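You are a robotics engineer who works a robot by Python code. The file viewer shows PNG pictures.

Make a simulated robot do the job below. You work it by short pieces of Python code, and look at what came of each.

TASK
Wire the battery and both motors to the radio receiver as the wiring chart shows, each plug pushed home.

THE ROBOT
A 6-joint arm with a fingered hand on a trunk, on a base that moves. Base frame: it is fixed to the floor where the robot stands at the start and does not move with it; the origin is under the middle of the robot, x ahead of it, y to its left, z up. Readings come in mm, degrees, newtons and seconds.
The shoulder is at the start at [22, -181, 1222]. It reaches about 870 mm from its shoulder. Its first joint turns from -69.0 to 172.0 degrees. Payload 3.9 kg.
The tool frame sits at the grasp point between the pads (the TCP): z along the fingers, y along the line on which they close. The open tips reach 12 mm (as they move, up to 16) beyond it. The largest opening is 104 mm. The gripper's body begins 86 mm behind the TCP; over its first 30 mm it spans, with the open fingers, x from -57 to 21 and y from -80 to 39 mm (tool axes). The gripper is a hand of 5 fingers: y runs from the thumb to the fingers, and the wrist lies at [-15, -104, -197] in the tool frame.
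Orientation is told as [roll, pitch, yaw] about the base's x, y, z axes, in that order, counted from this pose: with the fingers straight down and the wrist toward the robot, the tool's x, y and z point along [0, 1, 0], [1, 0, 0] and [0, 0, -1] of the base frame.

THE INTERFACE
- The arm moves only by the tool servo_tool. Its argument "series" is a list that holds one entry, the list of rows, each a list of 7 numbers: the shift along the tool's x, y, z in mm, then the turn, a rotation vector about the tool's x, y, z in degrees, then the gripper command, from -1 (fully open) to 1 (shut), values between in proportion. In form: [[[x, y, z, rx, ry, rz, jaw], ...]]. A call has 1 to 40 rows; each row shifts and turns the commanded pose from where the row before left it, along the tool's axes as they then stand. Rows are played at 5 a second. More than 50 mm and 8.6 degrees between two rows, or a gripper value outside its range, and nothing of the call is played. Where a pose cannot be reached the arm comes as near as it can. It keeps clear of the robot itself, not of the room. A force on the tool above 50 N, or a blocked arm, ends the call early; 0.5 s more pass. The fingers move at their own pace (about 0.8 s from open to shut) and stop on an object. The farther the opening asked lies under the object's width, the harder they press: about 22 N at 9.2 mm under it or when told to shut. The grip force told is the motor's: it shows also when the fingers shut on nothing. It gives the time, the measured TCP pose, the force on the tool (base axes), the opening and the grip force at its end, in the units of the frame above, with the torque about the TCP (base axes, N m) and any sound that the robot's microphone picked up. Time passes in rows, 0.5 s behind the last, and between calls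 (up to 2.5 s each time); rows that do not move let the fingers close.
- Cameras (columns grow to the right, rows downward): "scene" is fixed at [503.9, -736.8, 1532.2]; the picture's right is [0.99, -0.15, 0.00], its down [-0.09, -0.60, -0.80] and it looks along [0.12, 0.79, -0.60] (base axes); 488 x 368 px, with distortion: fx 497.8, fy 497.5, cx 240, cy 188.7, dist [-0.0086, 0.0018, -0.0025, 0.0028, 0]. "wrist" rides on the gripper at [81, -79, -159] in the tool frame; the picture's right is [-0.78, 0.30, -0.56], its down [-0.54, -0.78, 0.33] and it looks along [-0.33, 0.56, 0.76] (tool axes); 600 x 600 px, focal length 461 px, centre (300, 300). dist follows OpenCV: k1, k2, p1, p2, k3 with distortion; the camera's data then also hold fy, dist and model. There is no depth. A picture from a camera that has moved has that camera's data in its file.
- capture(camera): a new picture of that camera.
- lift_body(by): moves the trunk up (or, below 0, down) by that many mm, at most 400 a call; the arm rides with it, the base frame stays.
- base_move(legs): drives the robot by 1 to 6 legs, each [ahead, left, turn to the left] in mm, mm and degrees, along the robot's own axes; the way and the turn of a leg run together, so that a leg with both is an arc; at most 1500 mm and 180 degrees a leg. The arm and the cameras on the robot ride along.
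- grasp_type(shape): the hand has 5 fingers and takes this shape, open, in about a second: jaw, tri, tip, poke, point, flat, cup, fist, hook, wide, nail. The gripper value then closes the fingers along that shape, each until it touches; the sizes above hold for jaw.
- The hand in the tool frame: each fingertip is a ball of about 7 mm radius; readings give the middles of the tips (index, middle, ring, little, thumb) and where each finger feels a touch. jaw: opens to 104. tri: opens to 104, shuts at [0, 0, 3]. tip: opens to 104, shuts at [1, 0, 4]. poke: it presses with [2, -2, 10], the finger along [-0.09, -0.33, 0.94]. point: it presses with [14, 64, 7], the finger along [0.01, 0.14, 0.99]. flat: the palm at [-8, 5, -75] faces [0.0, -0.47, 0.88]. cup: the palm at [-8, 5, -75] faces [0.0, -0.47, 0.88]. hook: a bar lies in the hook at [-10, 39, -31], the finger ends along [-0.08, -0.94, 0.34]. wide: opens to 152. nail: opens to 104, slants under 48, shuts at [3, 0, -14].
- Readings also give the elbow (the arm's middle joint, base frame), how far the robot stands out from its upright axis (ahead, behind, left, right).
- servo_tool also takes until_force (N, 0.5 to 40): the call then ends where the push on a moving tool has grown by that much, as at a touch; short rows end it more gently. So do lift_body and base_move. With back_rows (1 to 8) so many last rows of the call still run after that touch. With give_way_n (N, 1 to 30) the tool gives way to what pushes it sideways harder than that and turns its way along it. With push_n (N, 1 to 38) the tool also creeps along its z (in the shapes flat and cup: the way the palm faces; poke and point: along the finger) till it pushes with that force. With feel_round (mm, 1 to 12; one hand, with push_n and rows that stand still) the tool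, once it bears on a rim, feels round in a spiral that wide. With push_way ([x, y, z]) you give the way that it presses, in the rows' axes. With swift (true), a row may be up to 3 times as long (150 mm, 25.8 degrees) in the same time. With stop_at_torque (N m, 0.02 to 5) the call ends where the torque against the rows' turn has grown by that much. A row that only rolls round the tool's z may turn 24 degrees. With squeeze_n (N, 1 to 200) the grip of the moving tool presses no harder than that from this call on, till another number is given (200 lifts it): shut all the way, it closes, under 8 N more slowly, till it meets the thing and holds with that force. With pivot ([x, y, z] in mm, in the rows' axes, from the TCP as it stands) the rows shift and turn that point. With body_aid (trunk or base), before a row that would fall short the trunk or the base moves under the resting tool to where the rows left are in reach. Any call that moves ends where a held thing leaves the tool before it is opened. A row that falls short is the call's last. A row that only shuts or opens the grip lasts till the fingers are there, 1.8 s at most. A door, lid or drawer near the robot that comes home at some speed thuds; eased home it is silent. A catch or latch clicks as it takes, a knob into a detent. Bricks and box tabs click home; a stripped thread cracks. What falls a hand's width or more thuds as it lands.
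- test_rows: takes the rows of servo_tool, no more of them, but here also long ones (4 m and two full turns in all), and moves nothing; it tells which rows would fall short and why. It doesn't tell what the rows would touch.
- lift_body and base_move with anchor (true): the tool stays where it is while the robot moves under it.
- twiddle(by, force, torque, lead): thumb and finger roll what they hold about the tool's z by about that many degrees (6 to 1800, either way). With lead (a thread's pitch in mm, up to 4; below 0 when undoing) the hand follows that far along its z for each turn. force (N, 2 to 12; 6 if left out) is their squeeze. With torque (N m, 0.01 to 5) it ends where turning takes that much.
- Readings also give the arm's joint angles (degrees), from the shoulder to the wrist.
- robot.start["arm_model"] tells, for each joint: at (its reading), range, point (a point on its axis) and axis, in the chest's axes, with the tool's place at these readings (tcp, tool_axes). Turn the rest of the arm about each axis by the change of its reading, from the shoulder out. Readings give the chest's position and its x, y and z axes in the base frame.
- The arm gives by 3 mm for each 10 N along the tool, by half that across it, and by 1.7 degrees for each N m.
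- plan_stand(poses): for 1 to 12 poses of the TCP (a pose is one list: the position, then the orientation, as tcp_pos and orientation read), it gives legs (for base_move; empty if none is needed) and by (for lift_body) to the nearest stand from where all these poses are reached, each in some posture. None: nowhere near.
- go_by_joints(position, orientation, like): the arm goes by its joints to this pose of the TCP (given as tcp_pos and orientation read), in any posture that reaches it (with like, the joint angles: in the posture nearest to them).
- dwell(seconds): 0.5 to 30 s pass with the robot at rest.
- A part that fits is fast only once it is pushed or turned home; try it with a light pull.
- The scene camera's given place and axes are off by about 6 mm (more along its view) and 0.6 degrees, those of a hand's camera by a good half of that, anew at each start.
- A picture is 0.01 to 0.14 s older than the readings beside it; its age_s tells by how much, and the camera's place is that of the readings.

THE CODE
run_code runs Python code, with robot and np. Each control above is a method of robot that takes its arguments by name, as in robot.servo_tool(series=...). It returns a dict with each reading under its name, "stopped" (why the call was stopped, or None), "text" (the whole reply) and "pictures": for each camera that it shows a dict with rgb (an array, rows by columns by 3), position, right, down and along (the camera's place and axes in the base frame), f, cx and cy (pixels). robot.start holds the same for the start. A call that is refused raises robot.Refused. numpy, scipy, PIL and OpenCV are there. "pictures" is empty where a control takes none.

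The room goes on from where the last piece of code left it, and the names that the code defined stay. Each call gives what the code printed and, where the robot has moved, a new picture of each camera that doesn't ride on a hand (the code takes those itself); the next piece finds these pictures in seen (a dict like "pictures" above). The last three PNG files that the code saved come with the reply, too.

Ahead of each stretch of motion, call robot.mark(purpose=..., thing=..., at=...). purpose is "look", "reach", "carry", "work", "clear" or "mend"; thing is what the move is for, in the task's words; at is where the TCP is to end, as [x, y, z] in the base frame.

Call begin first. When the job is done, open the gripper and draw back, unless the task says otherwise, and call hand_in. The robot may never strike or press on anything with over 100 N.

Request:
begin()

```text
The code runs in /workdir/runs/start0.
t: 0.0
tcp_pos: [448.9, -390.7, 1064.5]
orientation: [0.1, 0.1, 0.0]
contact_force: [1.0, -0.1, 0.0]
torque: [-0.01, -0.01, -0.03]
width: 103.5
grasp_force: 0.0
shape: jaw
fingertips: [[6.2, 57.9, 3.0], [-10.8, 59.1, 3.7], [-28.1, 59.4, 0.0], [-43.8, 57.0, -19.0], [0.1, -58.8, 2.2]]
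joint angles: [10.5, 83.3, 0.0, 126.9, 66.7, -71.0, 39.0]
elbow: [56.0, -513.6, 1186.1]
trunk travel left (down, up): [-327.0, 130.0]
robot x, y, heading: [0.1, -0.6, -0.0]
stands out: [525.0, 284.0, 284.0, 586.0]
chest position: [-17.5, -4.3, 1222.6]
chest axes: [[0.9989, 0.0002, -0.0465], [0.0, 1.0, 0.0039], [0.0465, -0.0039, 0.9989]]
at 0 s; pictures: scene
```

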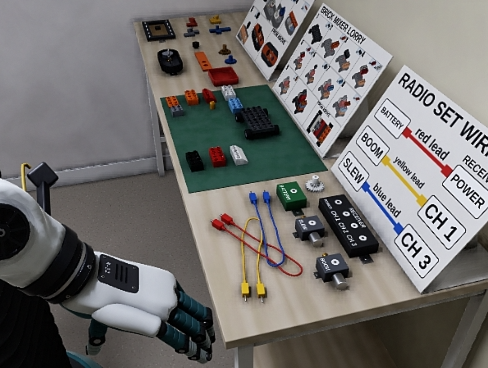

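```python
from PIL import Image
import cv2, os
print(os.getcwd())
print(robot.start.keys())
print(robot.start['arm_model'])
r=robot.capture(camera='scene'); 
p=r['pictures']['scene']
print({k:v for k,v in p.items() if k!='rgb'})
S0=p
im=Image.fromarray(p['rgb'])
im.crop((190,150,400,320)).resize((1260,1020),Image.LANCZOS).save('a.png')
im.resize((1464,1104),Image.LANCZOS).save('b.png')
r=robot.capture(camera='wrist'); 
w=r['pictures']['wrist']
print({k:v for k,v in w.items() if k!='rgb'})
Image.fromarray(w['rgb']).save('c.png')
```

```text
/workdir/runs/start0
dict_keys(['stopped', 'text', 't', 'tcp_pos', 'orientation', 'contact_force', 'torque', 'width', 'grasp_force', 'shape', 'fingertips', 'joint angles', 'elbow', 'trunk travel left (down, up)', 'robot x, y, heading', 'stands out', 'chest position', 'chest axes', 'pictures', 'arm_model'])
{'at': [10.55, 83.29, 0.0, 126.86, 66.68, -70.95, 38.98], 'range': [[-66.0, 170.0], [-23.0, 147.0], [0.0, 0.0], [2.0, 144.0], [-164.0, 164.0], [-115.0, 115.0], [-172.0, 172.0]], 'point': [[39.3, -106.9, 1.5], [39.3, -176.6, 1.7], [41.4, -275.2, -9.3], [75.7, -505.4, -29.5], [168.9, -471.3, -8.2], [358.3, -396.2, 60.9], [393.4, -396.4, 18.5]], 'axis': [[-0.0002, -1.0, 0.0039], [-0.983, -0.0005, -0.1835], [0.0, 0.0, 0.0], [-0.1823, -0.1131, 0.9767], [0.7737, 0.5965, 0.2135], [0.4849, -0.7745, 0.4062], [0.6378, -0.0046, -0.7702]], 'slides': [False, False, False, False, False, False, False], 'tcp': [471.7, -382.3, -131.5], 'tool_axes': [[-0.0005, 1.0, -0.0064], [0.9989, 0.0008, 0.0459], [0.0459, -0.0064, -0.9989]]}
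{'position': array([ 503.9, -736.8, 1532.2]), 'right': array([ 0.9881, -0.154 ,  0.    ]), 'down': array([-0.0929, -0.5964, -0.7973]), 'along': array([ 0.1227,  0.7878, -0.6036]), 'f': 497.8, 'cx': 240.0, 'cy': 188.7, 'fy': 497.5, 'dist': array([-0.0086,  0.0018, -0.0025,  0.0028,  0.    ]), 'model': 'radial', 'age_s': 0.096}
{'position': array([ 370.1, -311.3, 1224.1]), 'right': array([ 0.2976, -0.7766,  0.5552]), 'down': array([-0.7775, -0.5347, -0.3312]), 'along': array([ 0.5541, -0.333 , -0.7629]), 'f': 461.4, 'cx': 300.0, 'cy': 300.0, 'age_s': 0.034}
at 0 s; pictures: a.png, b.png, c.png
```

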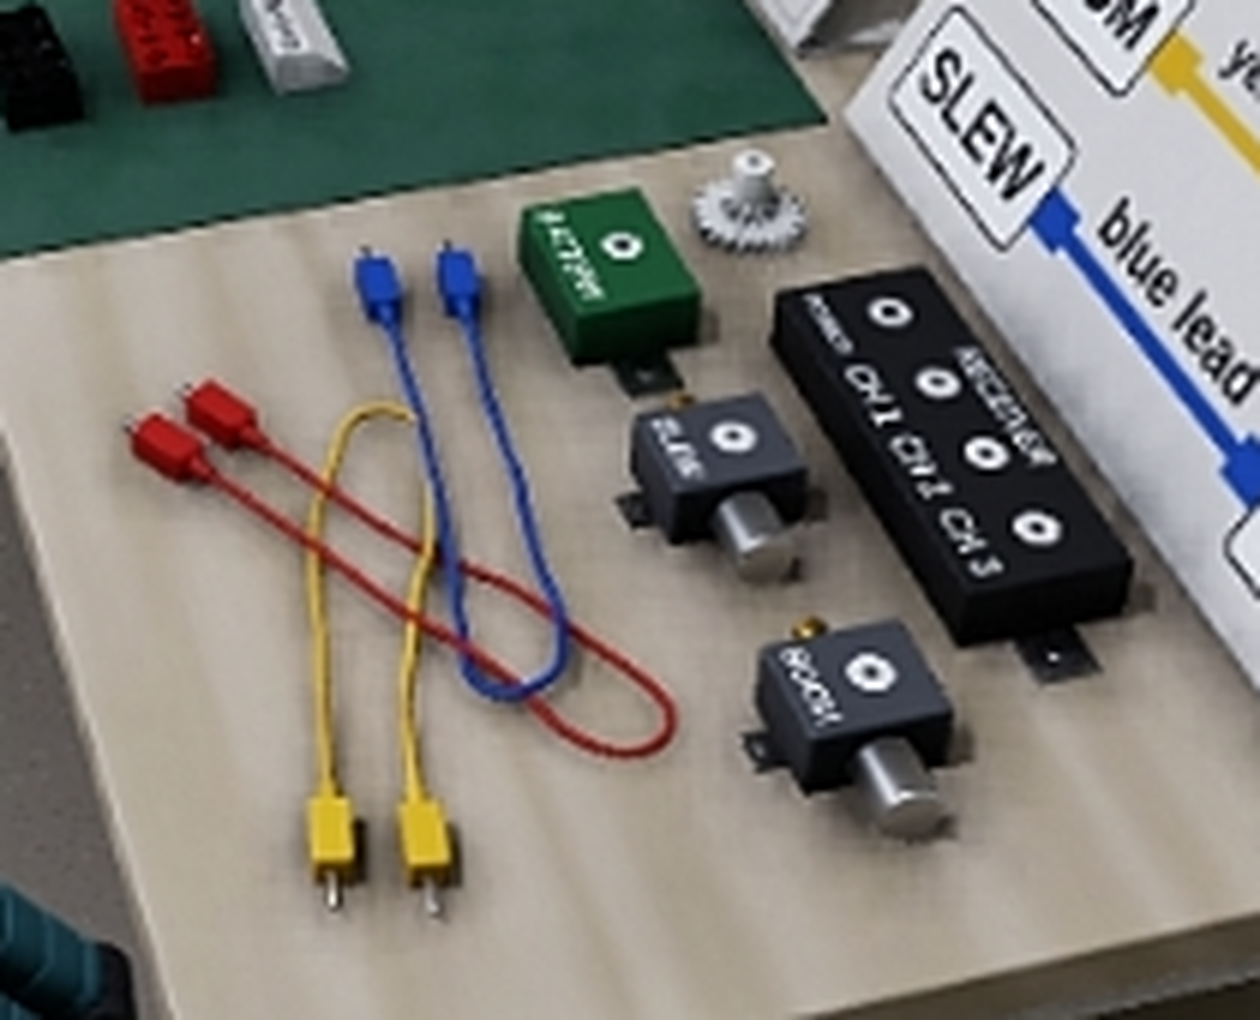

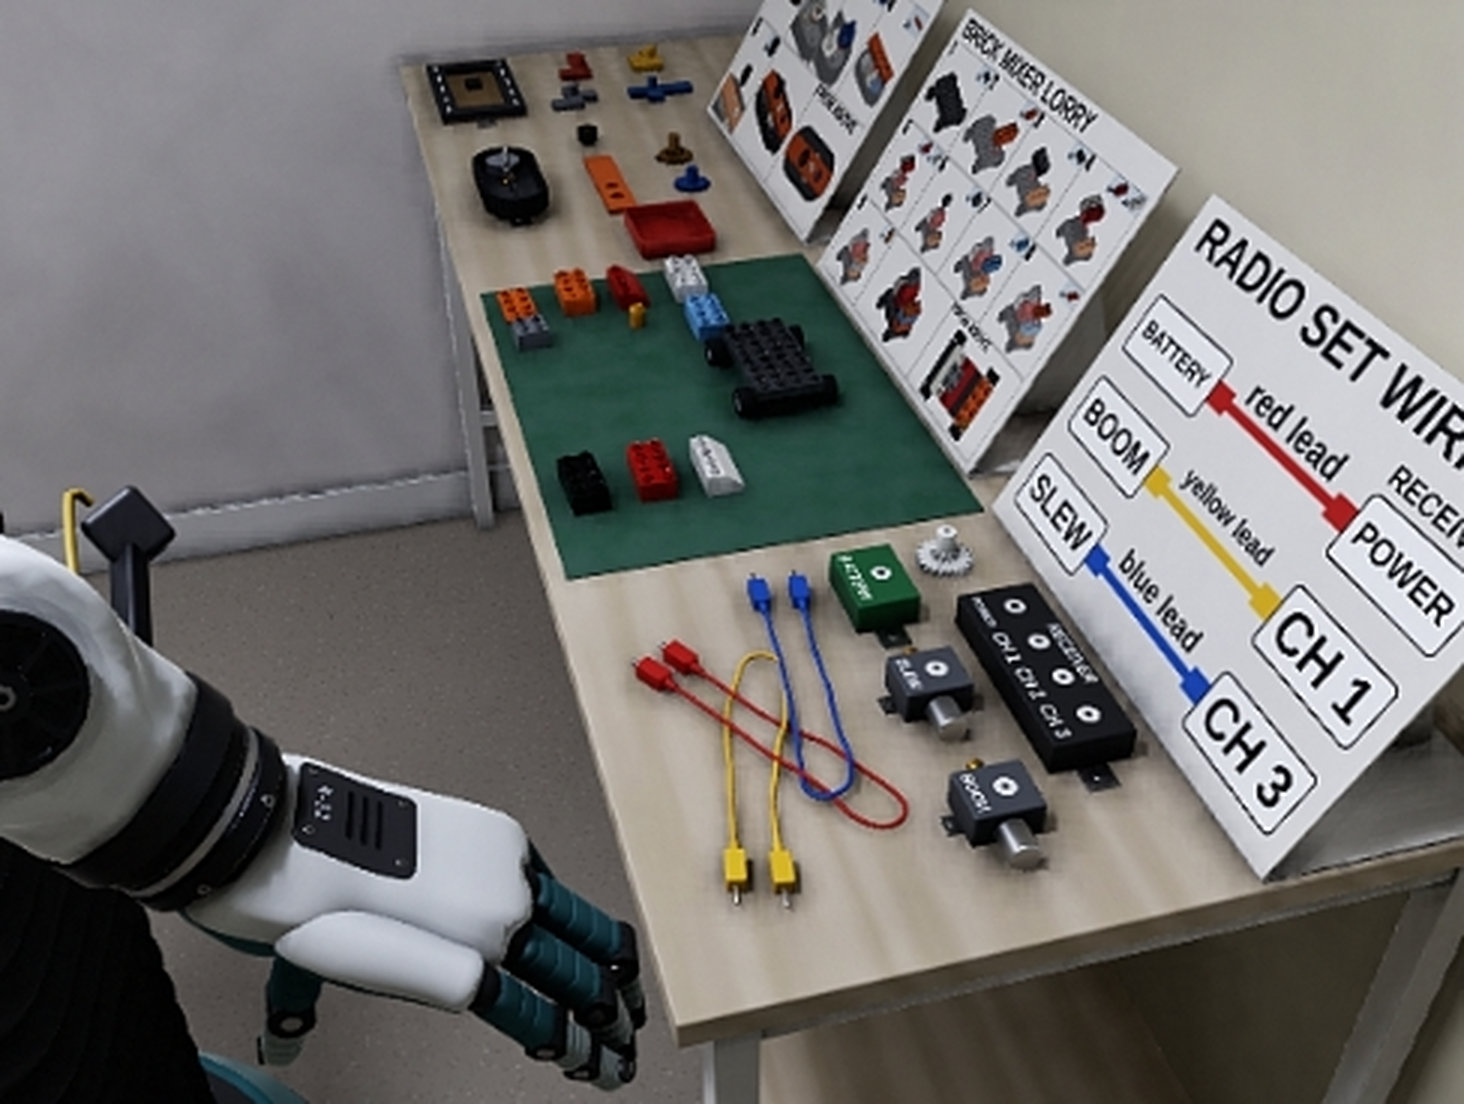

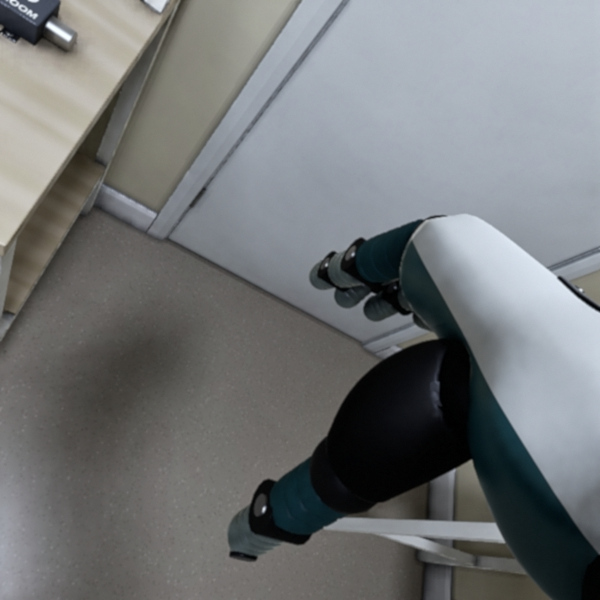

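```python
from scipy.spatial.transform import Rotation as Rot
np.set_printoptions(precision=2,suppress=True,linewidth=160)
W0=w
def ray(p,u,v):
    if 'dist' in p:
        K=np.array([[p['f'],0,p['cx']],[0,p['fy'],p['cy']],[0,0,1]])
        x,y=cv2.undistortPoints(np.array([[[u,v]]],float),K,np.array(p['dist']))[0,0]
    else:
        x,y=(u-p['cx'])/p['f'],(v-p['cy'])/p['f']
    d=x*np.array(p['right'])+y*np.array(p['down'])+np.array(p['along'])
    return np.array(p['position'],float),d/np.linalg.norm(d)
def onz(p,u,v,z):
    o,d=ray(p,u,v); return o+d*(z-o[2])/d[2]
def tri(obs):
    A=np.zeros((3,3));b=np.zeros(3)
    rs=[ray(*o) for o in obs]
    for o,d in rs:
        M=np.eye(3)-np.outer(d,d);A+=M;b+=M@o
    X=np.linalg.solve(A,b)
    return X,[round(float(np.linalg.norm(np.cross(X-o,d))),2) for o,d in rs]
def proj(p,X):
    X=np.array(X,float)-p['position']
    c=np.array([X@p['right'],X@p['down'],X@p['along']])
    if 'dist' in p:
        K=np.array([[p['f'],0,p['cx']],[0,p['fy'],p['cy']],[0,0,1]])
        return cv2.projectPoints(c[None],np.zeros(3),np.zeros(3),K,np.array(p['dist']))[0][0,0]
    return np.array([p['cx']+p['f']*c[0]/c[2],p['cy']+p['f']*c[1]/c[2]])
def zoom(p,box,s,name,grid=None):
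    from PIL import ImageDraw
    im=Image.fromarray(p['rgb']).crop(box); im=im.resize((im.width*s,im.height*s),Image.BICUBIC)
    if grid:
        d=ImageDraw.Draw(im)
        for u in range((box[0]//grid+1)*grid,box[2],grid):
            x=(u+.5-box[0])*s; d.line([x,0,x,10],fill=(255,0,255)); d.text((x+2,10),str(u),fill=(255,0,255))
        for v in range((box[1]//grid+1)*grid,box[3],grid):
            y=(v+.5-box[1])*s; d.line([0,y,10,y],fill=(255,0,255)); d.text((12,y-4),str(v),fill=(255,0,255))
    im.save(name)
zoom(W0,(0,0,200,280),4,'a.png',20)
print(tri([(S0,226,342),(W0,4,247)]))
print(tri([(S0,340.5,284),(W0,72,41)]))
print(tri([(S0,422,292),(W0,160,12)]))
print(robot.start['text'])
```

```text
(array([ 555.13, -217.69,  798.01]), [7.2, 7.2])
(array([ 788.1 , -134.11,  811.24]), [8.06, 8.06])
(array([ 941.55, -164.96,  795.89]), [8.08, 8.08])
t: 0.0
tcp_pos: [448.9, -390.7, 1064.5]
orientation: [0.1, 0.1, 0.0]
contact_force: [1.0, -0.1, 0.0]
torque: [-0.01, -0.01, -0.03]
width: 103.5
grasp_force: 0.0
shape: jaw
fingertips: [[6.2, 57.9, 3.0], [-10.8, 59.1, 3.7], [-28.1, 59.4, 0.0], [-43.8, 57.0, -19.0], [0.1, -58.8, 2.2]]
joint angles: [10.5, 83.3, 0.0, 126.9, 66.7, -71.0, 39.0]
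elbow: [56.0, -513.6, 1186.1]
trunk travel left (down, up): [-327.0, 130.0]
robot x, y, heading: [0.1, -0.6, -0.0]
stands out: [525.0, 284.0, 284.0, 586.0]
chest position: [-17.5, -4.3, 1222.6]
chest axes: [[0.9989, 0.0002, -0.0465], [0.0, 1.0, 0.0039], [0.0465, -0.0039, 0.9989]]
at 0 s; pictures: a.png
```

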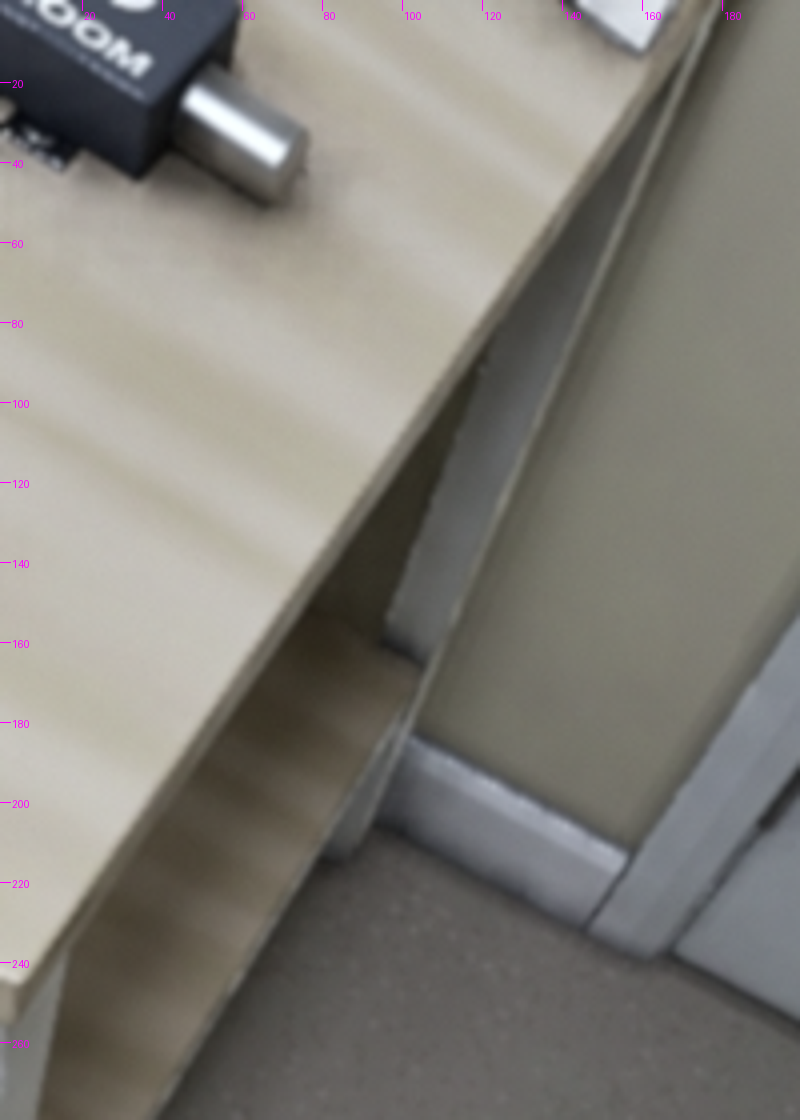

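```python
def c6(x,y): return (190+x/6-.5,150+y/6-.5)
ZT=800
pts={'y1 body':(333,835,6),'y1 pin':(334,908,6),'y1 back':(330,785,6),'y2 body':(427,840,6),'y2 pin':(433,914,6),'y2 back':(418,785,6),
'r1 body':(165,447,6),'r1 pin':(124,422,6),'r1 back':(208,472,6),'r2 body':(220,412,6),'r2 pin':(183,387,6),'r2 back':(262,442,6),
'b1 body':(378,285,6),'b1 pin':(362,247,6),'b1 back':(390,325,6),'b2 body':(459,280,6),'b2 pin':(446,242,6),'b2 back':(468,320,6),
'yloop':(380,408,2),'rloop':(650,750,2),'bloop':(505,695,2),
'bat':(621,245,30),'slew':(733,436,35),'boom':(870,672,35),'power':(889,312,28),'ch1':(937,382,28),'ch2':(986,453,28),'ch3':(1037,527,28),'gear':(752,162,30)}
for k,(x,y,h) in pts.items(): print(k,onz(S0,*c6(x,y),ZT+h))
for k,(x,y) in {'tablecorner':(680,1027),'chartBL':(992,510),'chartBR':(1265,878),'mat':(567,578),'mat2':(985,510),'tfar':(400,68)}.items(): print(k,onz(S0,x/3-.5,y/3-.5,ZT))
o,d=ray(S0,1214/3,196/3)
for z in range(900,1100,25): print(z,onz(S0,1214/3,196/3,z))
# top view
def topview(p,z,x0,x1,y0,y1,s,name):
    xs=np.arange(x1,x0,-1/s); ys=np.arange(y1,y0,-1/s)
    X,Y=np.meshgrid(xs,ys,indexing='ij')
    P=np.stack([X,Y,np.full_like(X,z)],-1)-p['position']
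    c=np.stack([P@p['right'],P@p['down'],P@p['along']],-1).reshape(-1,3)
    if 'dist' in p:
        K=np.array([[p['f'],0,p['cx']],[0,p['fy'],p['cy']],[0,0,1]])
        uv=cv2.projectPoints(c[:,None,:],np.zeros(3),np.zeros(3),K,np.array(p['dist']))[0].reshape(X.shape+(2,))
    else:
        uv=np.stack([p['cx']+p['f']*c[:,0]/c[:,2],p['cy']+p['f']*c[:,1]/c[:,2]],-1).reshape(X.shape+(2,))
    im=Image.fromarray(cv2.remap(np.ascontiguousarray(p['rgb']),uv[...,0].astype('f4'),uv[...,1].astype('f4'),cv2.INTER_CUBIC))
    from PIL import ImageDraw
    d=ImageDraw.Draw(im); g=50 if (x1-x0)>200 else 10
    for x in range(int(np.ceil(x0/g))*g,int(x1),g):
        d.line([0,(x1-x)*s,12,(x1-x)*s],fill=(255,0,255)); d.text((14,(x1-x)*s-5),str(x),fill=(255,0,255))
    for y in range(int(np.ceil(y0/g))*g,int(y1),g):
        d.line([(y1-y)*s,0,(y1-y)*s,12],fill=(255,0,255)); d.text(((y1-y)*s-8,14),str(y),fill=(255,0,255))
    if name: im.save(name)
    return im
topview(S0,803,530,1000,-250,300,2,'a.png');
```

```text
y1 body [ 612.08 -103.63  806.  ]
y1 pin [ 607.54 -133.07  806.  ]
y1 back [614.58 -82.48 806.  ]
y2 body [ 641.28 -110.26  806.  ]
y2 pin [ 637.48 -140.11  806.  ]
y2 back [642.77 -86.84 806.  ]
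r1 body [581.33  90.97 806.  ]
r1 pin [567.9  107.33 806.  ]
r1 back [595.21  74.82 806.  ]
r2 body [604.   107.54 806.  ]
r2 pin [592.1  124.08 806.  ]
r2 back [617.07  88.27 806.  ]
b1 body [675.72 174.31 806.  ]
b1 pin [673.67 199.63 806.  ]
b1 back [675.94 148.83 806.  ]
b2 body [707.87 172.54 806.  ]
b2 pin [707.55 197.69 806.  ]
b2 back [706.4  147.21 806.  ]
yloop [664.36 105.24 802.  ]
rloop [721.99 -79.82 802.  ]
bloop [679.94 -47.93 802.  ]
bat [767.42 154.44 830.  ]
slew [778.2   32.77 835.  ]
boom [790.89 -87.21 835.  ]
power [858.08 100.58 828.  ]
ch1 [862.77  58.18 828.  ]
ch2 [867.36  17.59 828.  ]
ch3 [871.84 -22.32 828.  ]
gear [832.49 200.   830.  ]
tablecorner [ 560.95 -213.    800.  ]
chartBL [893.68 263.74 800.  ]
chartBR [ 943.89 -159.05  800.  ]
mat [527.61 224.24 800.  ]
mat2 [887.78 264.67 800.  ]
tfar [ 374.43 1482.03  800.  ]
900 [1237.08  638.46  900.  ]
925 [1208.08  584.07  925.  ]
950 [1179.09  529.69  950.  ]
975 [1150.1  475.3  975. ]
1000 [1121.1   420.92 1000.  ]
1025 [1092.11  366.54 1025.  ]
1050 [1063.12  312.15 1050.  ]
1075 [1034.13  257.77 1075.  ]
at 0 s; pictures: a.png
```

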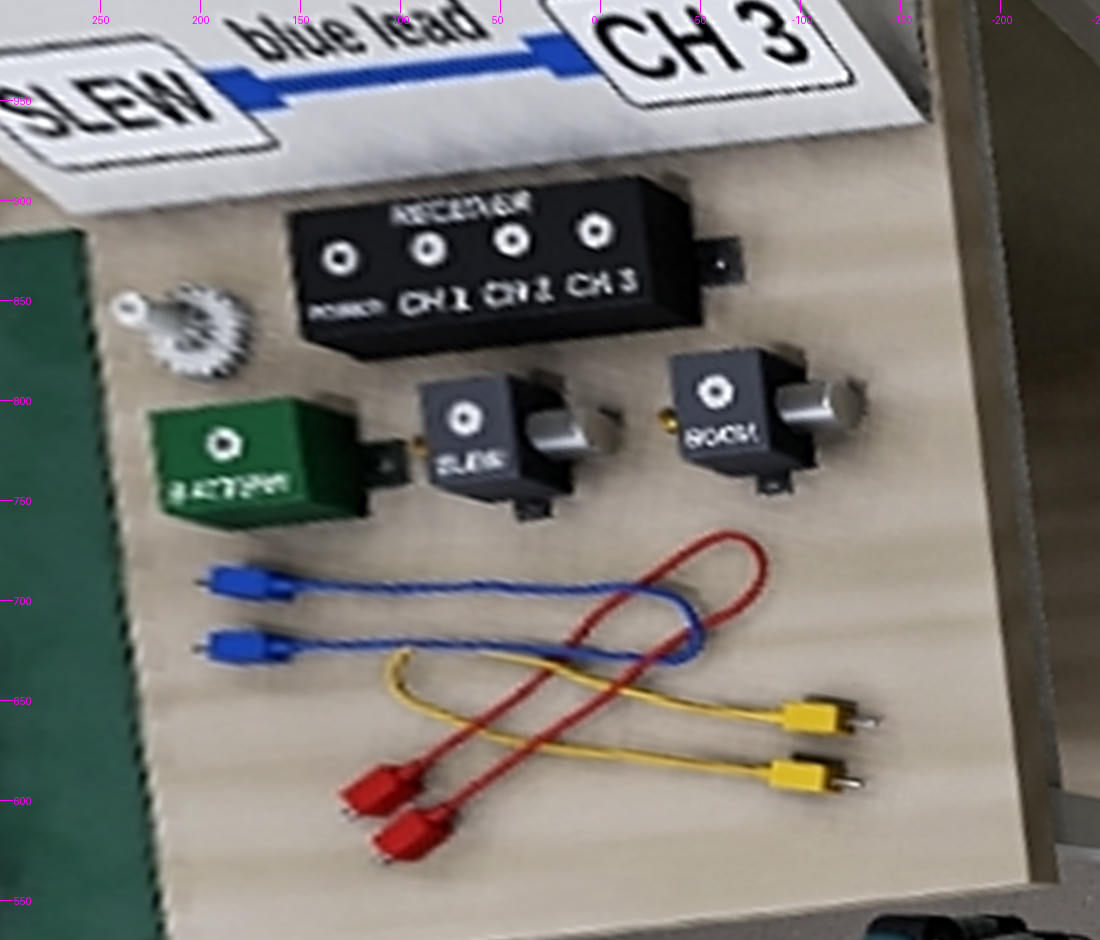

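```python
from scipy.optimize import least_squares
AM=robot.start['arm_model']
R0=np.array([[0,1,0],[1,0,0],[0,0,-1]],float).T
def o2R(o): return Rot.from_euler('xyz',o,degrees=True).as_matrix()@R0
def R2o(R): return Rot.from_matrix(R@R0.T).as_euler('xyz',degrees=True)
JI=[0,1,3,4,5,6]
q0=np.array(AM['at'])[JI]; RNG=np.array(AM['range'])[JI]
PT=np.array(AM['point'])[JI]; AX=np.array(AM['axis'])[JI]; AX/=np.linalg.norm(AX,axis=1)[:,None]
T0R=np.array(AM['tool_axes']).T; T0p=np.array(AM['tcp'])
def rod(a,t):
    K=np.array([[0,-a[2],a[1]],[a[2],0,-a[0]],[-a[1],a[0],0]]); return np.eye(3)+np.sin(t)*K+(1-np.cos(t))*K@K
def fk(q,full=False):
    R=np.eye(3);t=np.zeros(3);ps=[];ax=[]
    for i in range(6):
        ps.append(R@PT[i]+t); ax.append(R@AX[i])
        Ri=rod(AX[i],np.radians(q[i]-q0[i])); t=R@(PT[i]-Ri@PT[i])+t; R=R@Ri
    if full: return R@T0p+t,R@T0R,np.array(ps),np.array(ax)
    return R@T0p+t,R@T0R
CH_p=np.array(robot.start['chest position']); CH_R=np.array(robot.start['chest axes']).T
p_,R_=fk(q0); print(CH_R@p_+CH_p, R2o(CH_R@R_))
def ikc(p,R,q,it=60):
    q=np.array(q,float)
    for k in range(it):
        pp,RR,ps,ax=fk(q,True)
        e=np.r_[p-pp,200*Rot.from_matrix(R@RR.T).as_rotvec()]
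        if np.linalg.norm(e)<0.05: break
        J=np.vstack([np.cross(ax,pp-ps).T,200*ax.T])
        dq=np.linalg.solve(J.T@J+25*np.eye(6),J.T@e); m=np.abs(dq).max()
        if m>0.35: dq*=0.35/m
        q=q+np.degrees(dq)
        q=np.clip(q,RNG[:,0],RNG[:,1])
    return q,np.linalg.norm(e)
def Rz(a): return Rot.from_euler('z',a,degrees=True).as_matrix()
def chest(stand):
    x,y,h,dz=stand
    return Rz(h)@CH_p+np.array([x,y,dz]),Rz(h)@CH_R
def ik(p,R,stand,q=None):
    cp,cR=chest(stand)
    return ikc(cR.T@(np.array(p)-cp),cR.T@R,q0 if q is None else q)
def Rt(yaw,tilt):
    # tilt>0: fingers lean toward tool +x (little-finger side low)
    return Rz(yaw)@R0@Rot.from_euler('y',tilt,degrees=True).as_matrix()
print(Rt(0,40), R2o(Rt(20,40)))
for st in [(0,0,0,0),(200,0,0,0),(200,150,0,0),(200,300,0,0),(200,150,0,-100)]:
    print('stand',st)
    for nm,p,yaw,t in [('blue',(690,172,808),0,35),('red',(590,100,808),38,35),('yel B',(625,-105,808),-5,-45),('yel A',(625,-105,808),175,35)]:
        q,e=ik(p,Rt(yaw,t),st); print('  ',nm,q,round(e,1))
    for yaw in (-30,0,30,60,90,120):
        q,e=ik((860,50,850),Rt(yaw,-55),st); q2,e2=ik((860,50,850),Rt(yaw-60,45),st); print('   A',yaw,q,round(e,1),'   B',yaw-60,q2,round(e2,1))
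```

```text
[ 447.57 -385.99 1067.82] [-0.14  0.03  0.05]
[[ 0.    1.    0.  ]
 [ 0.77  0.    0.64]
 [ 0.64  0.   -0.77]] [40.  0. 20.]
stand (0, 0, 0, 0)
   blue [ -66.    147.     79.44 -103.38  -12.66  172.  ] 697.5
   red [-66.   147.    99.43 121.81  59.06  50.29] 445.7
   yel B [-66.   147.   104.02  90.89 -36.88 147.41] 528.2
   yel A [-66.   147.     2.    29.47 115.    30.38] 597.8
   A -30 [-66.   147.    53.79 153.97 -68.46  97.51] 791.3    B -90 [-66.   147.    92.24  63.99 -29.52 172.  ] 601.9
   A 0 [-66.   147.    77.19 135.49 -48.8  116.05] 824.2    B -60 [-66.   147.    82.57  40.2  -27.14 172.  ] 567.0
   A 30 [-66.   147.    95.02 103.7  -45.05 149.67] 869.7    B -30 [-66.   147.    58.3   -8.89  -0.45 172.  ] 551.3
   A 60 [-66.   147.    84.16  10.54 -57.46 124.63] 637.1    B 0 [-66.   147.    72.14 141.6   48.72  78.82] 601.4
   A 90 [-66.   147.    56.85 -51.42 -43.49 147.25] 564.1    B 30 [-66.   147.    52.67  86.94  58.72  97.8 ] 644.0
   A 120 [-66.   147.    60.98 103.36  63.05 -38.56] 581.1    B 60 [-66.   147.    16.69  68.57  83.51 106.15] 561.7
stand (200, 0, 0, 0)
   blue [-66.   147.   117.46 -11.78 -50.12 172.  ] 424.0
   red [-66.   147.   108.82 -54.77 -41.2  172.  ] 315.6
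   yel B [-66.   147.   126.91  64.27 -27.41 172.  ] 413.7
   yel A [-66.   147.    76.34  -5.07  66.08  35.49] 292.7
   A -30 [-66.   147.    80.62 164.   -54.08 101.29] 664.9    B -90 [-66.   147.   118.75  32.33 -41.26 172.  ] 493.2
   A 0 [-66.   147.    93.14 161.16 -37.21 111.57] 733.5    B -60 [-66.   147.   111.19  18.09 -42.73 172.  ] 444.2
   A 30 [-66.   147.   112.38 117.82 -24.72 162.71] 804.6    B -30 [-66.   147.    95.7  -10.94 -32.64 172.  ] 408.8
   A 60 [-66.   147.   114.23  11.69 -51.89 171.32] 551.2    B 0 [-66.   147.   100.33   6.76   1.69 172.  ] 408.1
   A 90 [-66.   147.    93.24 -35.32 -62.41 122.29] 416.6    B 30 [-66.   147.    81.14 102.69  57.31  76.93] 409.7
   A 120 [-66.   147.    71.01 -80.81 -60.92 142.84] 396.2    B 60 [-66.   147.    53.61  66.31  73.1   91.43] 452.2
stand (200, 150, 0, 0)
   blue [-66.   147.   106.27 -31.6  -41.53 172.  ] 282.4
   red [  7.61  -2.2  111.25  45.32 -97.28 -12.12] 0.0
   yel B [-66.   147.   125.35  46.66 -64.87 152.59] 242.2
   yel A [ -66.    147.     85.86  164.    -54.11 -141.61] 262.9
   A -30 [-66.   147.    79.2  147.36 -54.19 100.83] 563.9    B -90 [-66.   147.   111.12  38.12 -42.79 172.  ] 382.8
   A 0 [-66.   147.    99.25 120.64 -38.15 126.4 ] 610.8    B -60 [-66.   147.   101.18  14.49 -41.44 172.  ] 320.0
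   A 30 [-66.   147.   114.93  64.95 -56.57 158.66] 593.0    B -30 [-66.   147.    74.73 -57.69 -16.47 172.  ] 412.9
   A 60 [-66.   147.    96.39 -13.09 -59.89 118.16] 318.3    B 0 [-66.   147.    87.25 124.01  50.72  72.06] 292.6
   A 90 [-66.   147.    76.01 -64.52 -50.65 137.9 ] 264.5    B 30 [-66.   147.    58.75  77.24  62.49  94.61] 307.1
   A 120 [-66.   147.    78.6   86.99  63.98 -47.06] 276.5    B 60 [-66.   147.    31.19  56.41  87.33  98.21] 408.9
stand (200, 300, 0, 0)
   blue [-66.   147.    91.7  -66.78 -30.87 172.  ] 259.9
   red [  6.24  30.25 105.52  76.13 -84.83 -12.98] 0.0
   yel B [-66.   146.45 115.34  17.85 -71.12 117.57] 82.7
   yel A [  39.35    5.85   50.38  -27.89 -115.   -172.  ] 55.7
   A -30 [-66.   147.    78.35 116.56 -54.62 100.55] 445.1    B -90 [-66.   147.    98.58  40.93 -44.21 172.  ] 266.5
   A 0 [-66.   147.    95.63  64.23 -54.89 119.24] 387.9    B -60 [-66.   147.    87.48   4.29 -35.52 172.  ] 222.3
   A 30 [-66.   147.    92.62  11.43 -54.89 113.09] 249.3    B -30 [-66.   147.    61.38 -96.89 -15.13 172.  ] 487.1
   A 60 [-66.   147.    78.29 -41.12 -43.08 127.09] 168.4    B 0 [-66.   147.    67.82  91.99  49.41  91.46] 225.6
   A 90 [-66.   147.    59.4  -90.21 -52.35 156.8 ] 190.5    B 30 [-66.   147.    45.09  61.18  73.77 100.71] 366.9
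   A 120 [  55.97   19.87   35.56   74.19  -89.45 -156.28] 4.1    B 60 [-66.   147.     2.    85.93 115.   126.  ] 634.3
stand (200, 150, 0, -100)
   blue [-57.51 147.   113.63 -34.82 -37.59 172.  ] 240.7
   red [  13.9    -2.16  123.49   48.57 -109.82    1.94] 0.0
   yel B [-55.71 147.   134.94  56.64 -46.26 150.95] 278.4
   yel A [ -66.    147.     98.08  164.    -58.01 -142.72] 286.0
   A -30 [-66.   147.    81.5  158.94 -62.81  90.23] 574.8    B -90 [-57.02 147.   118.34  36.55 -40.79 172.  ] 356.6
   A 0 [-64.78 147.    99.24 155.06 -40.07  96.17] 643.8    B -60 [-57.94 147.   108.69  14.19 -38.79 172.  ] 289.1
   A 30 [-61.43 147.   119.18  72.5  -35.9  153.04] 599.5    B -30 [-55.9  147.    79.23 -82.22 -12.66 172.  ] 473.2
   A 60 [-61.83 147.   104.99 -10.59 -52.74 117.21] 287.6    B 0 [-64.5  147.    95.02 120.98  43.47  76.28] 239.1
   A 90 [-62.89 147.    83.68 -68.75 -43.94 143.69] 216.2    B 30 [-66.   147.    60.48  68.68  61.9  104.8 ] 236.4
   A 120 [-66.   147.    83.47  81.19  59.97 -38.43] 193.7    B 60 [-66.   147.    23.43  55.58  93.82 108.26] 311.3
at 0 s; pictures: none, as the robot has not moved
```

```python
rng=np.random.default_rng(0)
def rodN(a,t):
    K=np.array([[0,-a[2],a[1]],[a[2],0,-a[0]],[-a[1],a[0],0]]); return np.eye(3)+np.sin(t)[:,None,None]*K+(1-np.cos(t))[:,None,None]*(K@K)
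def fkN(Q):
    N=len(Q);R=np.tile(np.eye(3),(N,1,1));t=np.zeros((N,3));ps=[];ax=[]
    for i in range(6):
        ps.append(R@PT[i]+t); ax.append(R@AX[i])
        Ri=rodN(AX[i],np.radians(Q[:,i]-q0[i])); t=np.einsum('nij,nj->ni',R,PT[i]-Ri@PT[i])+t; R=R@Ri
    return R@T0p+t,R@T0R,np.stack(ps,1),np.stack(ax,1)
def ikN(P,R,Q,it=40):
    Q=Q.copy()
    for k in range(it):
        pp,RR,ps,ax=fkN(Q)
        e=np.c_[P-pp,200*Rot.from_matrix(R@RR.transpose(0,2,1)).as_rotvec()]
        J=np.concatenate([np.cross(ax,pp[:,None]-ps),200*ax],2)
        dq=np.linalg.solve(J@J.transpose(0,2,1)+50*np.eye(6),(J@e[:,:,None]))[:,:,0]
        m=np.abs(dq).max(1,keepdims=True); dq*=np.minimum(1,0.4/(m+1e-9))
        Q=np.clip(Q+np.degrees(dq),RNG[:,0],RNG[:,1])
    return Q,np.linalg.norm(e,axis=1)
SEED=np.array([[30,30,80,a,b,c] for a in (-100,0,100) for b in (-60,60) for c in (-90,0,90)],float)
def sols(p,R,stand):
    cp,cR=chest(stand); n=len(SEED)
    Q,e=ikN(np.tile(cR.T@(np.array(p)-cp),(n,1)),np.tile(cR.T@R,(n,1,1)),SEED)
    out=[]
    for q,ee in zip(Q,e):
        if ee<1 and not any(np.abs(q-o).max()<3 for o in out): out.append(q)
    return [np.round(o).astype(int).tolist() for o in sorted(out,key=lambda q:q[4])]
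for st in [(220,300,0,0),(240,400,7,0),(240,400,7,-100),(220,200,30,-50),(220,450,-20,-50)]:
    print('stand',st)
    for nm,p,yaw,t in [('blue',(690,172,808),0,35),('red',(590,100,808),38,35),('yel B',(625,-105,808),-5,-45),('yel A',(625,-105,808),175,35)]:
        print('  ',nm,sols(p,Rt(yaw,t),st))
    for yaw in (-30,0,30,60,90,120):
        print('   A',yaw,sols((860,50,850),Rt(yaw,-55),st),'   B',yaw-60,sols((860,50,850),Rt(yaw-60,45),st))
```

```text
stand (220, 300, 0, 0)
   blue [[5, 4, 112, 32, -72, 15]]
   red [[2, 33, 109, 78, -82, -12], [4, 35, 85, -96, 80, 145]]
   yel B [[-4, 9, 106, -36, -65, -2]]
   yel A []
   A -30 []    B -90 [[28, -10, 69, -55, -61, 120], [26, 2, 88, 143, 72, -75]]
   A 0 [[37, -12, 51, -70, -57, 9], [35, -5, 74, 127, 65, 166]]    B -60 [[22, -1, 84, -19, -50, 81]]
   A 30 [[25, -9, 77, -35, -41, -37]]    B -30 [[25, 13, 84, 27, -53, 41], [26, 25, 68, -130, 43, -155]]
   A 60 [[21, 4, 91, 19, -48, -83], [22, 19, 78, -138, 39, 86]]    B 0 [[41, 20, 60, 62, -67, 0], [44, 24, 34, -105, 62, 154]]
   A 90 [[27, 19, 83, 63, -63, -116], [29, 23, 58, -100, 58, 38]]    B 30 []
   A 120 [[51, 21, 43, 77, -90, -153]]    B 60 []
stand (240, 400, 7, 0)
   blue [[-13, 43, 115, 55, -46, 31]]
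   red [[-20, 71, 102, 119, -53, -33], [-16, 59, 80, -64, 66, 128]]
   yel B [[-25, 46, 108, -17, -64, 32]]
   yel A []
   A -30 [[49, 3, 31, -62, -77, 30], [46, 9, 57, 126, 85, -171]]    B -90 [[19, 11, 83, -35, -66, 118]]
   A 0 [[28, 5, 69, -50, -59, 0], [26, 18, 86, 148, 69, 166]]    B -60 [[11, 25, 91, -2, -49, 91], [11, 44, 88, -162, 46, -90]]
   A 30 [[15, 14, 89, -17, -45, -33]]    B -30 [[13, 39, 86, 49, -43, 46], [15, 45, 64, -101, 36, -165]]
   A 60 [[9, 32, 96, 35, -39, -71], [10, 42, 77, -111, 28, 82]]    B 0 [[36, 40, 55, 82, -67, -7], [41, 40, 25, -89, 67, 144]]
   A 90 [[16, 45, 82, 91, -53, -122], [20, 41, 55, -77, 57, 29]]    B 30 []
   A 120 [[57, 37, 22, 82, -95, -168]]    B 60 []
stand (240, 400, 7, -100)
   blue [[-22, 72, 127, 54, -32, 59], [-40, 116, 107, -120, -9, -96], [-41, 94, 117, -1, -5, 124], [-38, 119, 124, 149, 14, -3], [-16, 72, 105, -88, 31, -161]]
   red []
   yel B []
   yel A []
   A -30 [[50, 3, 49, -60, -86, 14]]    B -90 [[24, 13, 95, -30, -80, 107]]
   A 0 [[32, 5, 81, -44, -71, -15], [32, 21, 96, 154, 82, 157]]    B -60 [[15, 31, 104, 5, -66, 91], [15, 53, 97, -154, 59, -87]]
   A 30 [[21, 17, 101, -10, -62, -39]]    B -30 [[14, 48, 98, 50, -51, 59], [-51, 132, 97, 132, 24, 54], [17, 55, 76, -105, 43, -147]]
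   A 60 [[12, 40, 107, 36, -49, -60], [13, 53, 89, -117, 37, 102]]    B 0 [[35, 46, 71, 82, -71, 8], [39, 46, 44, -91, 72, 162]]
   A 90 [[17, 54, 93, 91, -54, -107], [21, 50, 68, -78, 59, 45]]    B 30 []
   A 120 [[45, 45, 57, 96, -97, -142], [51, 43, 27, -92, 99, 11]]    B 60 []
stand (220, 200, 30, -50)
   blue [[-21, 32, 133, 17, -56, 66], [-20, 69, 123, -149, 38, -91]]
   red []
   yel B [[-66, 97, 139, 9, -102, 103], [-33, 35, 131, -28, -98, 37]]
   yel A []
   A -30 [[44, 8, 49, -57, -101, 28], [42, 16, 72, 125, 110, -172]]    B -90 [[15, 12, 97, -42, -91, 127], [14, 33, 110, 159, 104, -55]]
   A 0 [[26, 8, 81, -53, -84, 4]]    B -60 [[0, 29, 111, -16, -74, 117]]
   A 30 [[-62, 141, 113, 18, -70, 97], [10, 15, 103, -33, -68, -15]]    B -30 [[-19, 59, 111, 7, -40, 120], [-47, 96, 104, -23, -32, -171], [-18, 83, 104, -155, 32, -53]]
   A 60 [[-57, 115, 109, -26, -51, 82], [-6, 37, 114, -2, -49, -23]]    B 0 [[-49, 113, 80, -124, -24, -72], [-21, 77, 103, 72, -14, 59], [-41, 103, 103, 109, 11, 43]]
   A 90 [[-43, 104, 92, -103, -20, 132], [-26, 70, 109, 21, -9, -24], [-23, 70, 95, -52, 8, 50], [-33, 100, 112, 142, 16, -118]]    B 30 [[16, 59, 74, 106, -66, -6], [21, 53, 48, -73, 73, 150]]
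   A 120 [[-57, 119, 73, -134, -54, 161], [-8, 76, 91, 136, -42, -141], [-53, 104, 91, 39, 41, -33], [-4, 61, 73, -50, 55, 24]]    B 60 []
stand (220, 450, -20, -50)
   blue [[26, 4, 94, 44, -86, 1], [28, 16, 75, -122, 76, 166]]
   red [[34, 19, 79, 71, -111, -30], [37, 24, 54, -113, 105, 127]]
   yel B [[20, 8, 91, -19, -59, -27]]
   yel A []
   A -30 []    B -90 [[44, -13, 53, -47, -51, 106], [42, -2, 69, 152, 59, -90]]
   A 0 [[53, -16, 31, -67, -44, 3], [50, -9, 55, 136, 51, 155]]    B -60 [[43, -4, 63, -2, -48, 57], [43, 10, 60, -163, 46, -132]]
   A 30 [[41, -12, 62, -14, -39, -62]]    B -30 [[56, 6, 45, 41, -56, 13], [59, 13, 21, -119, 47, 167]]
   A 60 [[44, 0, 68, 36, -56, -105], [45, 10, 48, -123, 47, 54]]    B 0 []
   A 90 []    B 30 []
   A 120 []    B 60 []
at 0 s; pictures: none, as the robot has not moved
```

```python
robot.mark(purpose='reach',thing='blue lead plug',at=[707,172,810])
r=robot.grasp_type(shape='tip'); print(r['text'])
S1=robot.capture(camera='scene')['pictures']['scene']; W1=robot.capture(camera='wrist')['pictures']['wrist']
zoom(S1,(40,220,260,368),5,'a.png',20); Image.fromarray(W1['rgb']).save('b.png')
```

```text
t: 0.9
tcp_pos: [448.6, -390.3, 1064.9]
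orientation: [0.1, 0.1, 0.0]
contact_force: [1.7, 0.0, -0.3]
torque: [-0.01, -0.02, 0.03]
width: 103.3
grasp_force: 0.0
shape: tip
fingertips: [[1.2, 58.5, 4.0], [-9.2, -3.2, -43.5], [-25.0, -6.4, -51.7], [-36.6, -7.9, -54.6], [0.1, -58.8, 2.2]]
joint angles: [10.6, 83.3, 0.0, 126.9, 66.8, -71.1, 39.0]
elbow: [56.0, -513.6, 1186.1]
trunk travel left (down, up): [-327.0, 130.0]
robot x, y, heading: [0.1, -0.6, -0.0]
stands out: [515.0, 284.0, 284.0, 586.0]
chest position: [-17.6, -4.3, 1222.6]
chest axes: [[0.9989, 0.0002, -0.0465], [0.0, 1.0, 0.0039], [0.0465, -0.0039, 0.9989]]
at 1 s; pictures: scene, a.png, b.png
```

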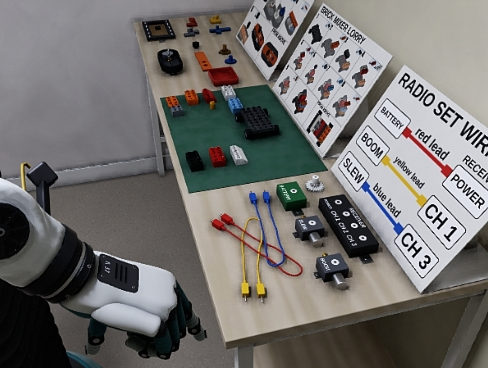

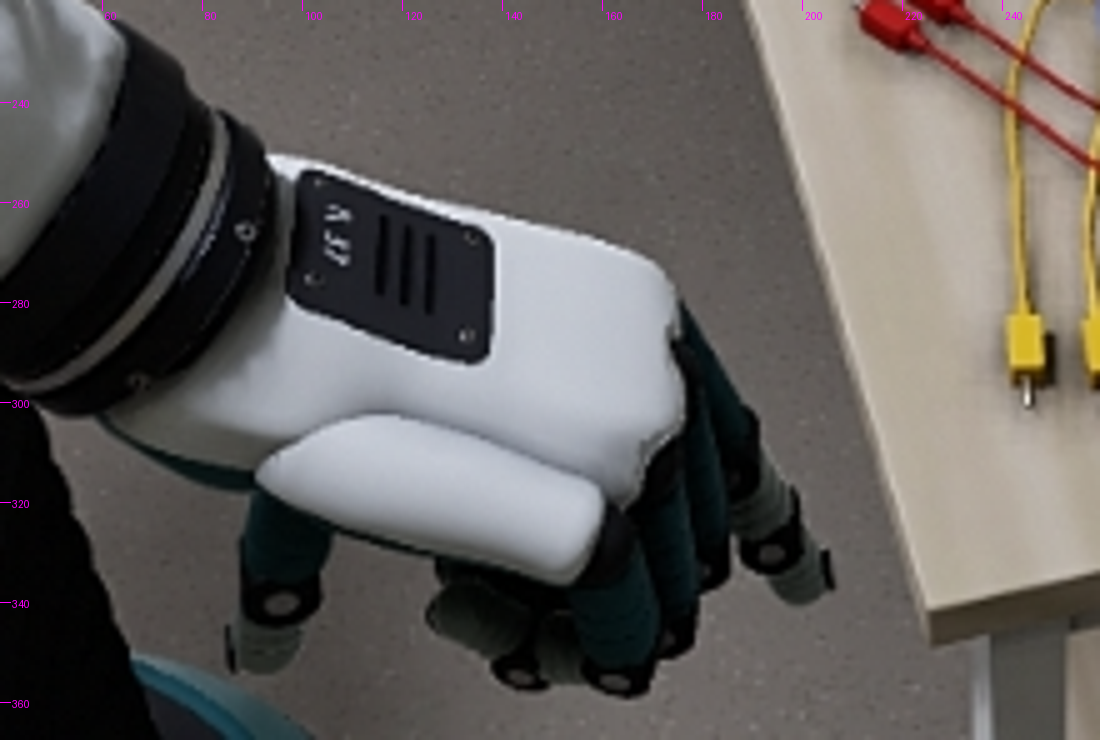

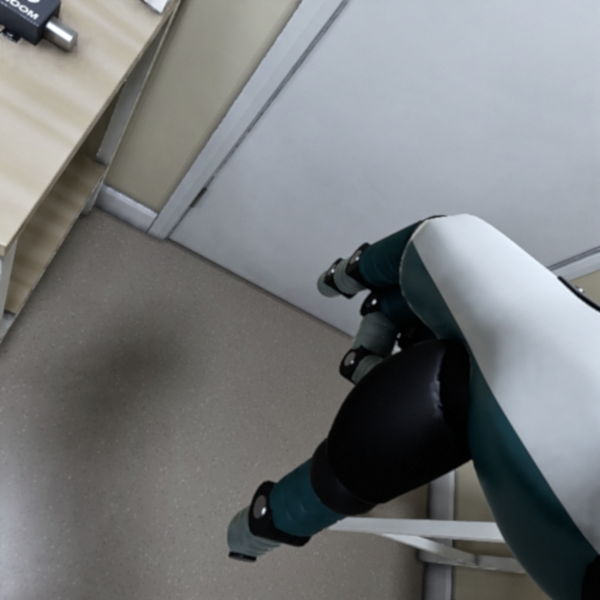

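```python
cur=r
def pose(r): return np.array(r['tcp_pos'],float),o2R(r['orientation'])
P,R=pose(r)
def onx(p,u,v,x):
    o,d=ray(p,u,v); o=R.T@(o-P); d=R.T@d; return o+d*(x-o[0])/d[0]
for nm,u,v,x in [('little PIP',163.5,356,-50),('little DIP',143.5,355,-47),('ring PIP',176,346,-34),('mid PIP',182,334,-18),('idx DIP',194,330,-5),('thumb IP',96,340,-8)]: print(nm,onx(S1,u,v,x))
for nm,u,v,x in [('mid DIP',348,362,-2),('mid PIP',368,303,-3),('idx DIP',329,279,9),('idx PIP',354,264,12),('thumb IP',261,504,9)]: print(nm,onx(W1,u,v,x))
for f in r['fingertips']: print(f,proj(S1,P+R@f),proj(W1,P+R@f))
zoom(W1,(200,220,440,580),3,'a.png',20)
```

```text
little PIP [-50.    25.35 -43.28]
little DIP [-47.     6.12 -44.77]
ring PIP [-34.    37.77 -34.52]
mid PIP [-18.    44.69 -31.55]
idx DIP [ -5.    57.65 -18.6 ]
thumb IP [ -8.   -45.42 -26.01]
mid DIP [ -2.     1.67 -33.91]
mid PIP [ -3.    29.44 -34.75]
idx DIP [  9.    40.86 -19.24]
idx PIP [ 12.    35.67 -41.06]
thumb IP [  9.   -53.   -25.84]
[1.2, 58.5, 4.0] [195.38 337.87] [321.82 278.04]
[-9.2, -3.2, -43.5] [134.41 325.62] [377.6  377.79]
[-25.0, -6.4, -51.7] [129.96 333.68] [425.52 403.27]
[-36.6, -7.9, -54.6] [127.8 341.8] [454.54 421.43]
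[0.1, -58.8, 2.2] [ 88.58 351.02] [236.25 530.46]
at 1 s; pictures: a.png
```

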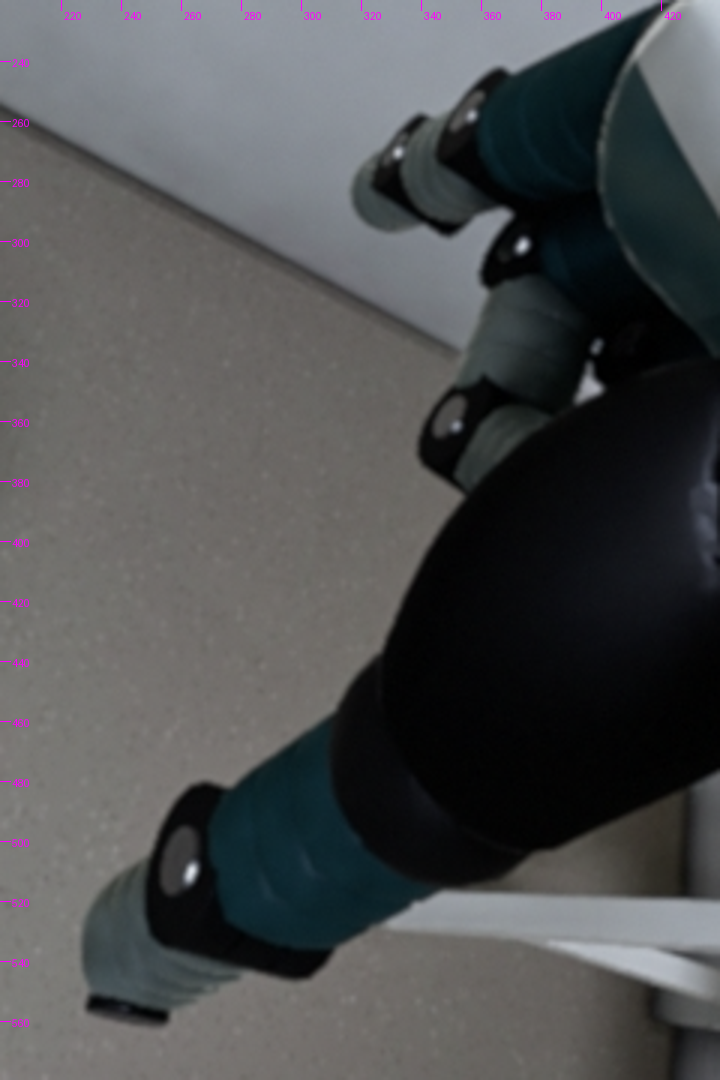

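```python
tasks=[('b2',(708,172,809),[0],38),('ch3',(872,-22,850),[20,35,50,65],-52),('b1',(676,174,809),[0],38),('slew',(778,33,857),[20,35,50,65],-52),
('r2',(604,107,809),[36],38),('power',(858,100,850),[10,25],-52),('r1',(581,91,809),[39],38),('bat',(767,154,852),[10,25,40,55],-52),
('y2',(641,-110,809),[-6],-52),('ch1',(863,58,850),[-42],38),('y1',(612,-104,809),[-8],-52),('boom',(791,-87,857),[-60,-40,-20],38)]
def margin(q):
    return min(q[1]+23,q[0]+66,(144-q[2]),q[2]-15,115-abs(q[4]),abs(q[4])-5,164-abs(q[3]),172-abs(q[5]))
SEED2=np.array([[20,30,90,a,-60,c] for a,c in ((-50,0),(0,0),(50,0),(0,80),(0,-60))],float)
def evalstand(st,verbose=False):
    cp,cR=chest(st);Ps=[];Rs=[];idx=[]
    for i,(nm,p,yaws,t) in enumerate(tasks):
        for y in yaws:
            for s in SEED2: Ps.append(cR.T@(np.array(p)-cp));Rs.append(cR.T@Rt(y,t));idx.append((i,y))
    Q,e=ikN(np.array(Ps),np.array(Rs),np.tile(SEED2,(len(Ps)//len(SEED2),1)),25)
    best=[(-99,None,None)]*len(tasks)
    for (i,y),q,ee in zip(idx,Q,e):
        if ee<1 and q[4]<0 and margin(q)>best[i][0]: best[i]=(margin(q),y,q.round())
    if verbose:
        for t,b in zip(tasks,best): print('  ',t[0],round(b[0]),b[1],b[2])
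    return min(b[0] for b in best)
res=[]
for y in (250,300,350,400,450):
    for h in (-10,0,10,20):
        for dz in (0,-60,-120):
            for back in (0,40):
                x=561-0.11*(y+213)-284-35-back
                res.append((round(evalstand((x,y,h,dz))),round(x),y,h,dz))
res.sort(reverse=True); print(res[:25])
evalstand(res[0][1:],True)
print(robot.plan_stand(poses=[list(p)+R2o(Rt(yw[-1],t)).tolist() for nm,p,yw,t in tasks])['text'])
```

```text
[(35, 129, 450, 10, -120), (34, 169, 450, 10, 0), (32, 175, 400, 10, 0), (32, 146, 300, 20, 0), (32, 135, 400, 10, 0), (32, 135, 400, 10, -60), (32, 129, 450, 10, -60), (31, 135, 400, 10, -120), (30, 169, 450, 10, -60), (30, 140, 350, 20, 0), (29, 175, 400, 10, -60), (29, 129, 450, 10, 0), (26, 140, 350, 10, 0), (26, 140, 350, 10, -60), (26, 140, 350, 10, -120), (25, 180, 350, 10, 0), (25, 180, 350, 10, -60), (23, 151, 250, 20, 0), (23, 151, 250, 20, -60), (22, 169, 450, 0, 0), (22, 169, 450, 0, -60), (22, 169, 450, 0, -120), (21, 135, 400, 20, 0), (21, 135, 400, 0, 0), (20, 191, 250, 20, 0)]
   b2 45 0 [ 12.  53.  99.  75. -58.  28.]
   ch3 44 50 [ 43.  39.  64.  43. -49. -78.]
   b1 37 0 [  1.  63. 107.  79. -47.  33.]
   slew 49 20 [ 27.  28.  92.  -7. -66. -28.]
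   r2 35 36 [ 13.  66.  83. 114. -80. -20.]
   power 39 25 [ 41.  16.  73. -14. -57. -36.]
   r1 35 39 [  8.  71.  83. 120. -80. -26.]
   bat 38 40 [ 22.  19. 106.   0. -68. -45.]
   y2 43 -6 [ -1.  53.  97.  -5. -72.  13.]
   ch1 53 -42 [ 43.  35.  68.  29. -60.  52.]
   y1 40 -8 [-10.  60. 104.  -3. -75.  23.]
   boom 50 -60 [ 26.  53.  74.  32. -55.  74.]
legs: [[75.0, 75.0, 0.0], [0.0, 0.0, 15.0]]
by: -300.0
at 1 s; pictures: scene
```

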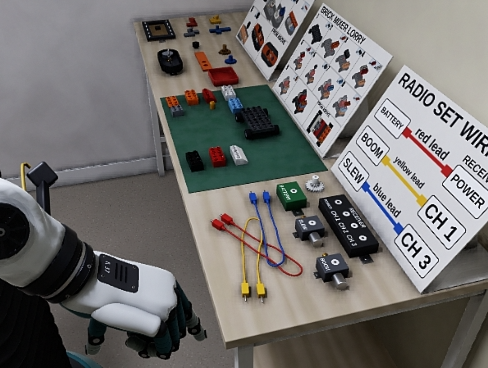

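```python
LOG=[]
def cap(name=None):
    r=robot.capture(camera='wrist'); p=r['pictures']['wrist']
    p=dict(p); p['tcp']=np.array(r['tcp_pos'],float) if 'tcp_pos' in r else np.array(cur['tcp_pos'],float)
    p['R']=o2R(r['orientation'] if 'orientation' in r else cur['orientation']); p['tips']=r.get('fingertips',cur['fingertips'])
    LOG.append(p)
    if name: Image.fromarray(p['rgb']).resize((1200,1200),Image.BICUBIC).save(name)
    return p
robot.mark(purpose='reach',thing='blue lead plug',at=[655,98,1065])
cur=robot.base_move(legs=[[182,390,10]]); print(cur['text'])
W2=cap('a.png')
```

```text
t: 3.4
tcp_pos: [663.6, 107.1, 1065.9]
orientation: [0.1, 0.2, 10.8]
contact_force: [-0.4, 0.7, -0.8]
torque: [-0.01, 0.01, 0.0]
width: 104.0
grasp_force: 0.0
shape: tip
fingertips: [[1.3, 58.2, 1.6], [-8.5, -3.6, -46.4], [-25.3, -6.9, -55.3], [-36.0, -8.2, -61.0], [0.4, -59.5, 1.8]]
joint angles: [10.6, 83.2, 0.0, 126.3, 67.0, -70.8, 38.5]
elbow: [297.8, -85.1, 1188.3]
trunk travel left (down, up): [-327.0, 130.0]
robot x, y, heading: [147.1, 405.8, 10.7]
stands out: [519.0, 284.0, 284.0, 583.0]
chest position: [132.3, 402.1, 1221.9]
chest axes: [[0.9816, 0.1847, -0.0484], [-0.1849, 0.9828, 0.0008], [0.0477, 0.0082, 0.9988]]
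at 3 s; pictures: scene, a.png
```

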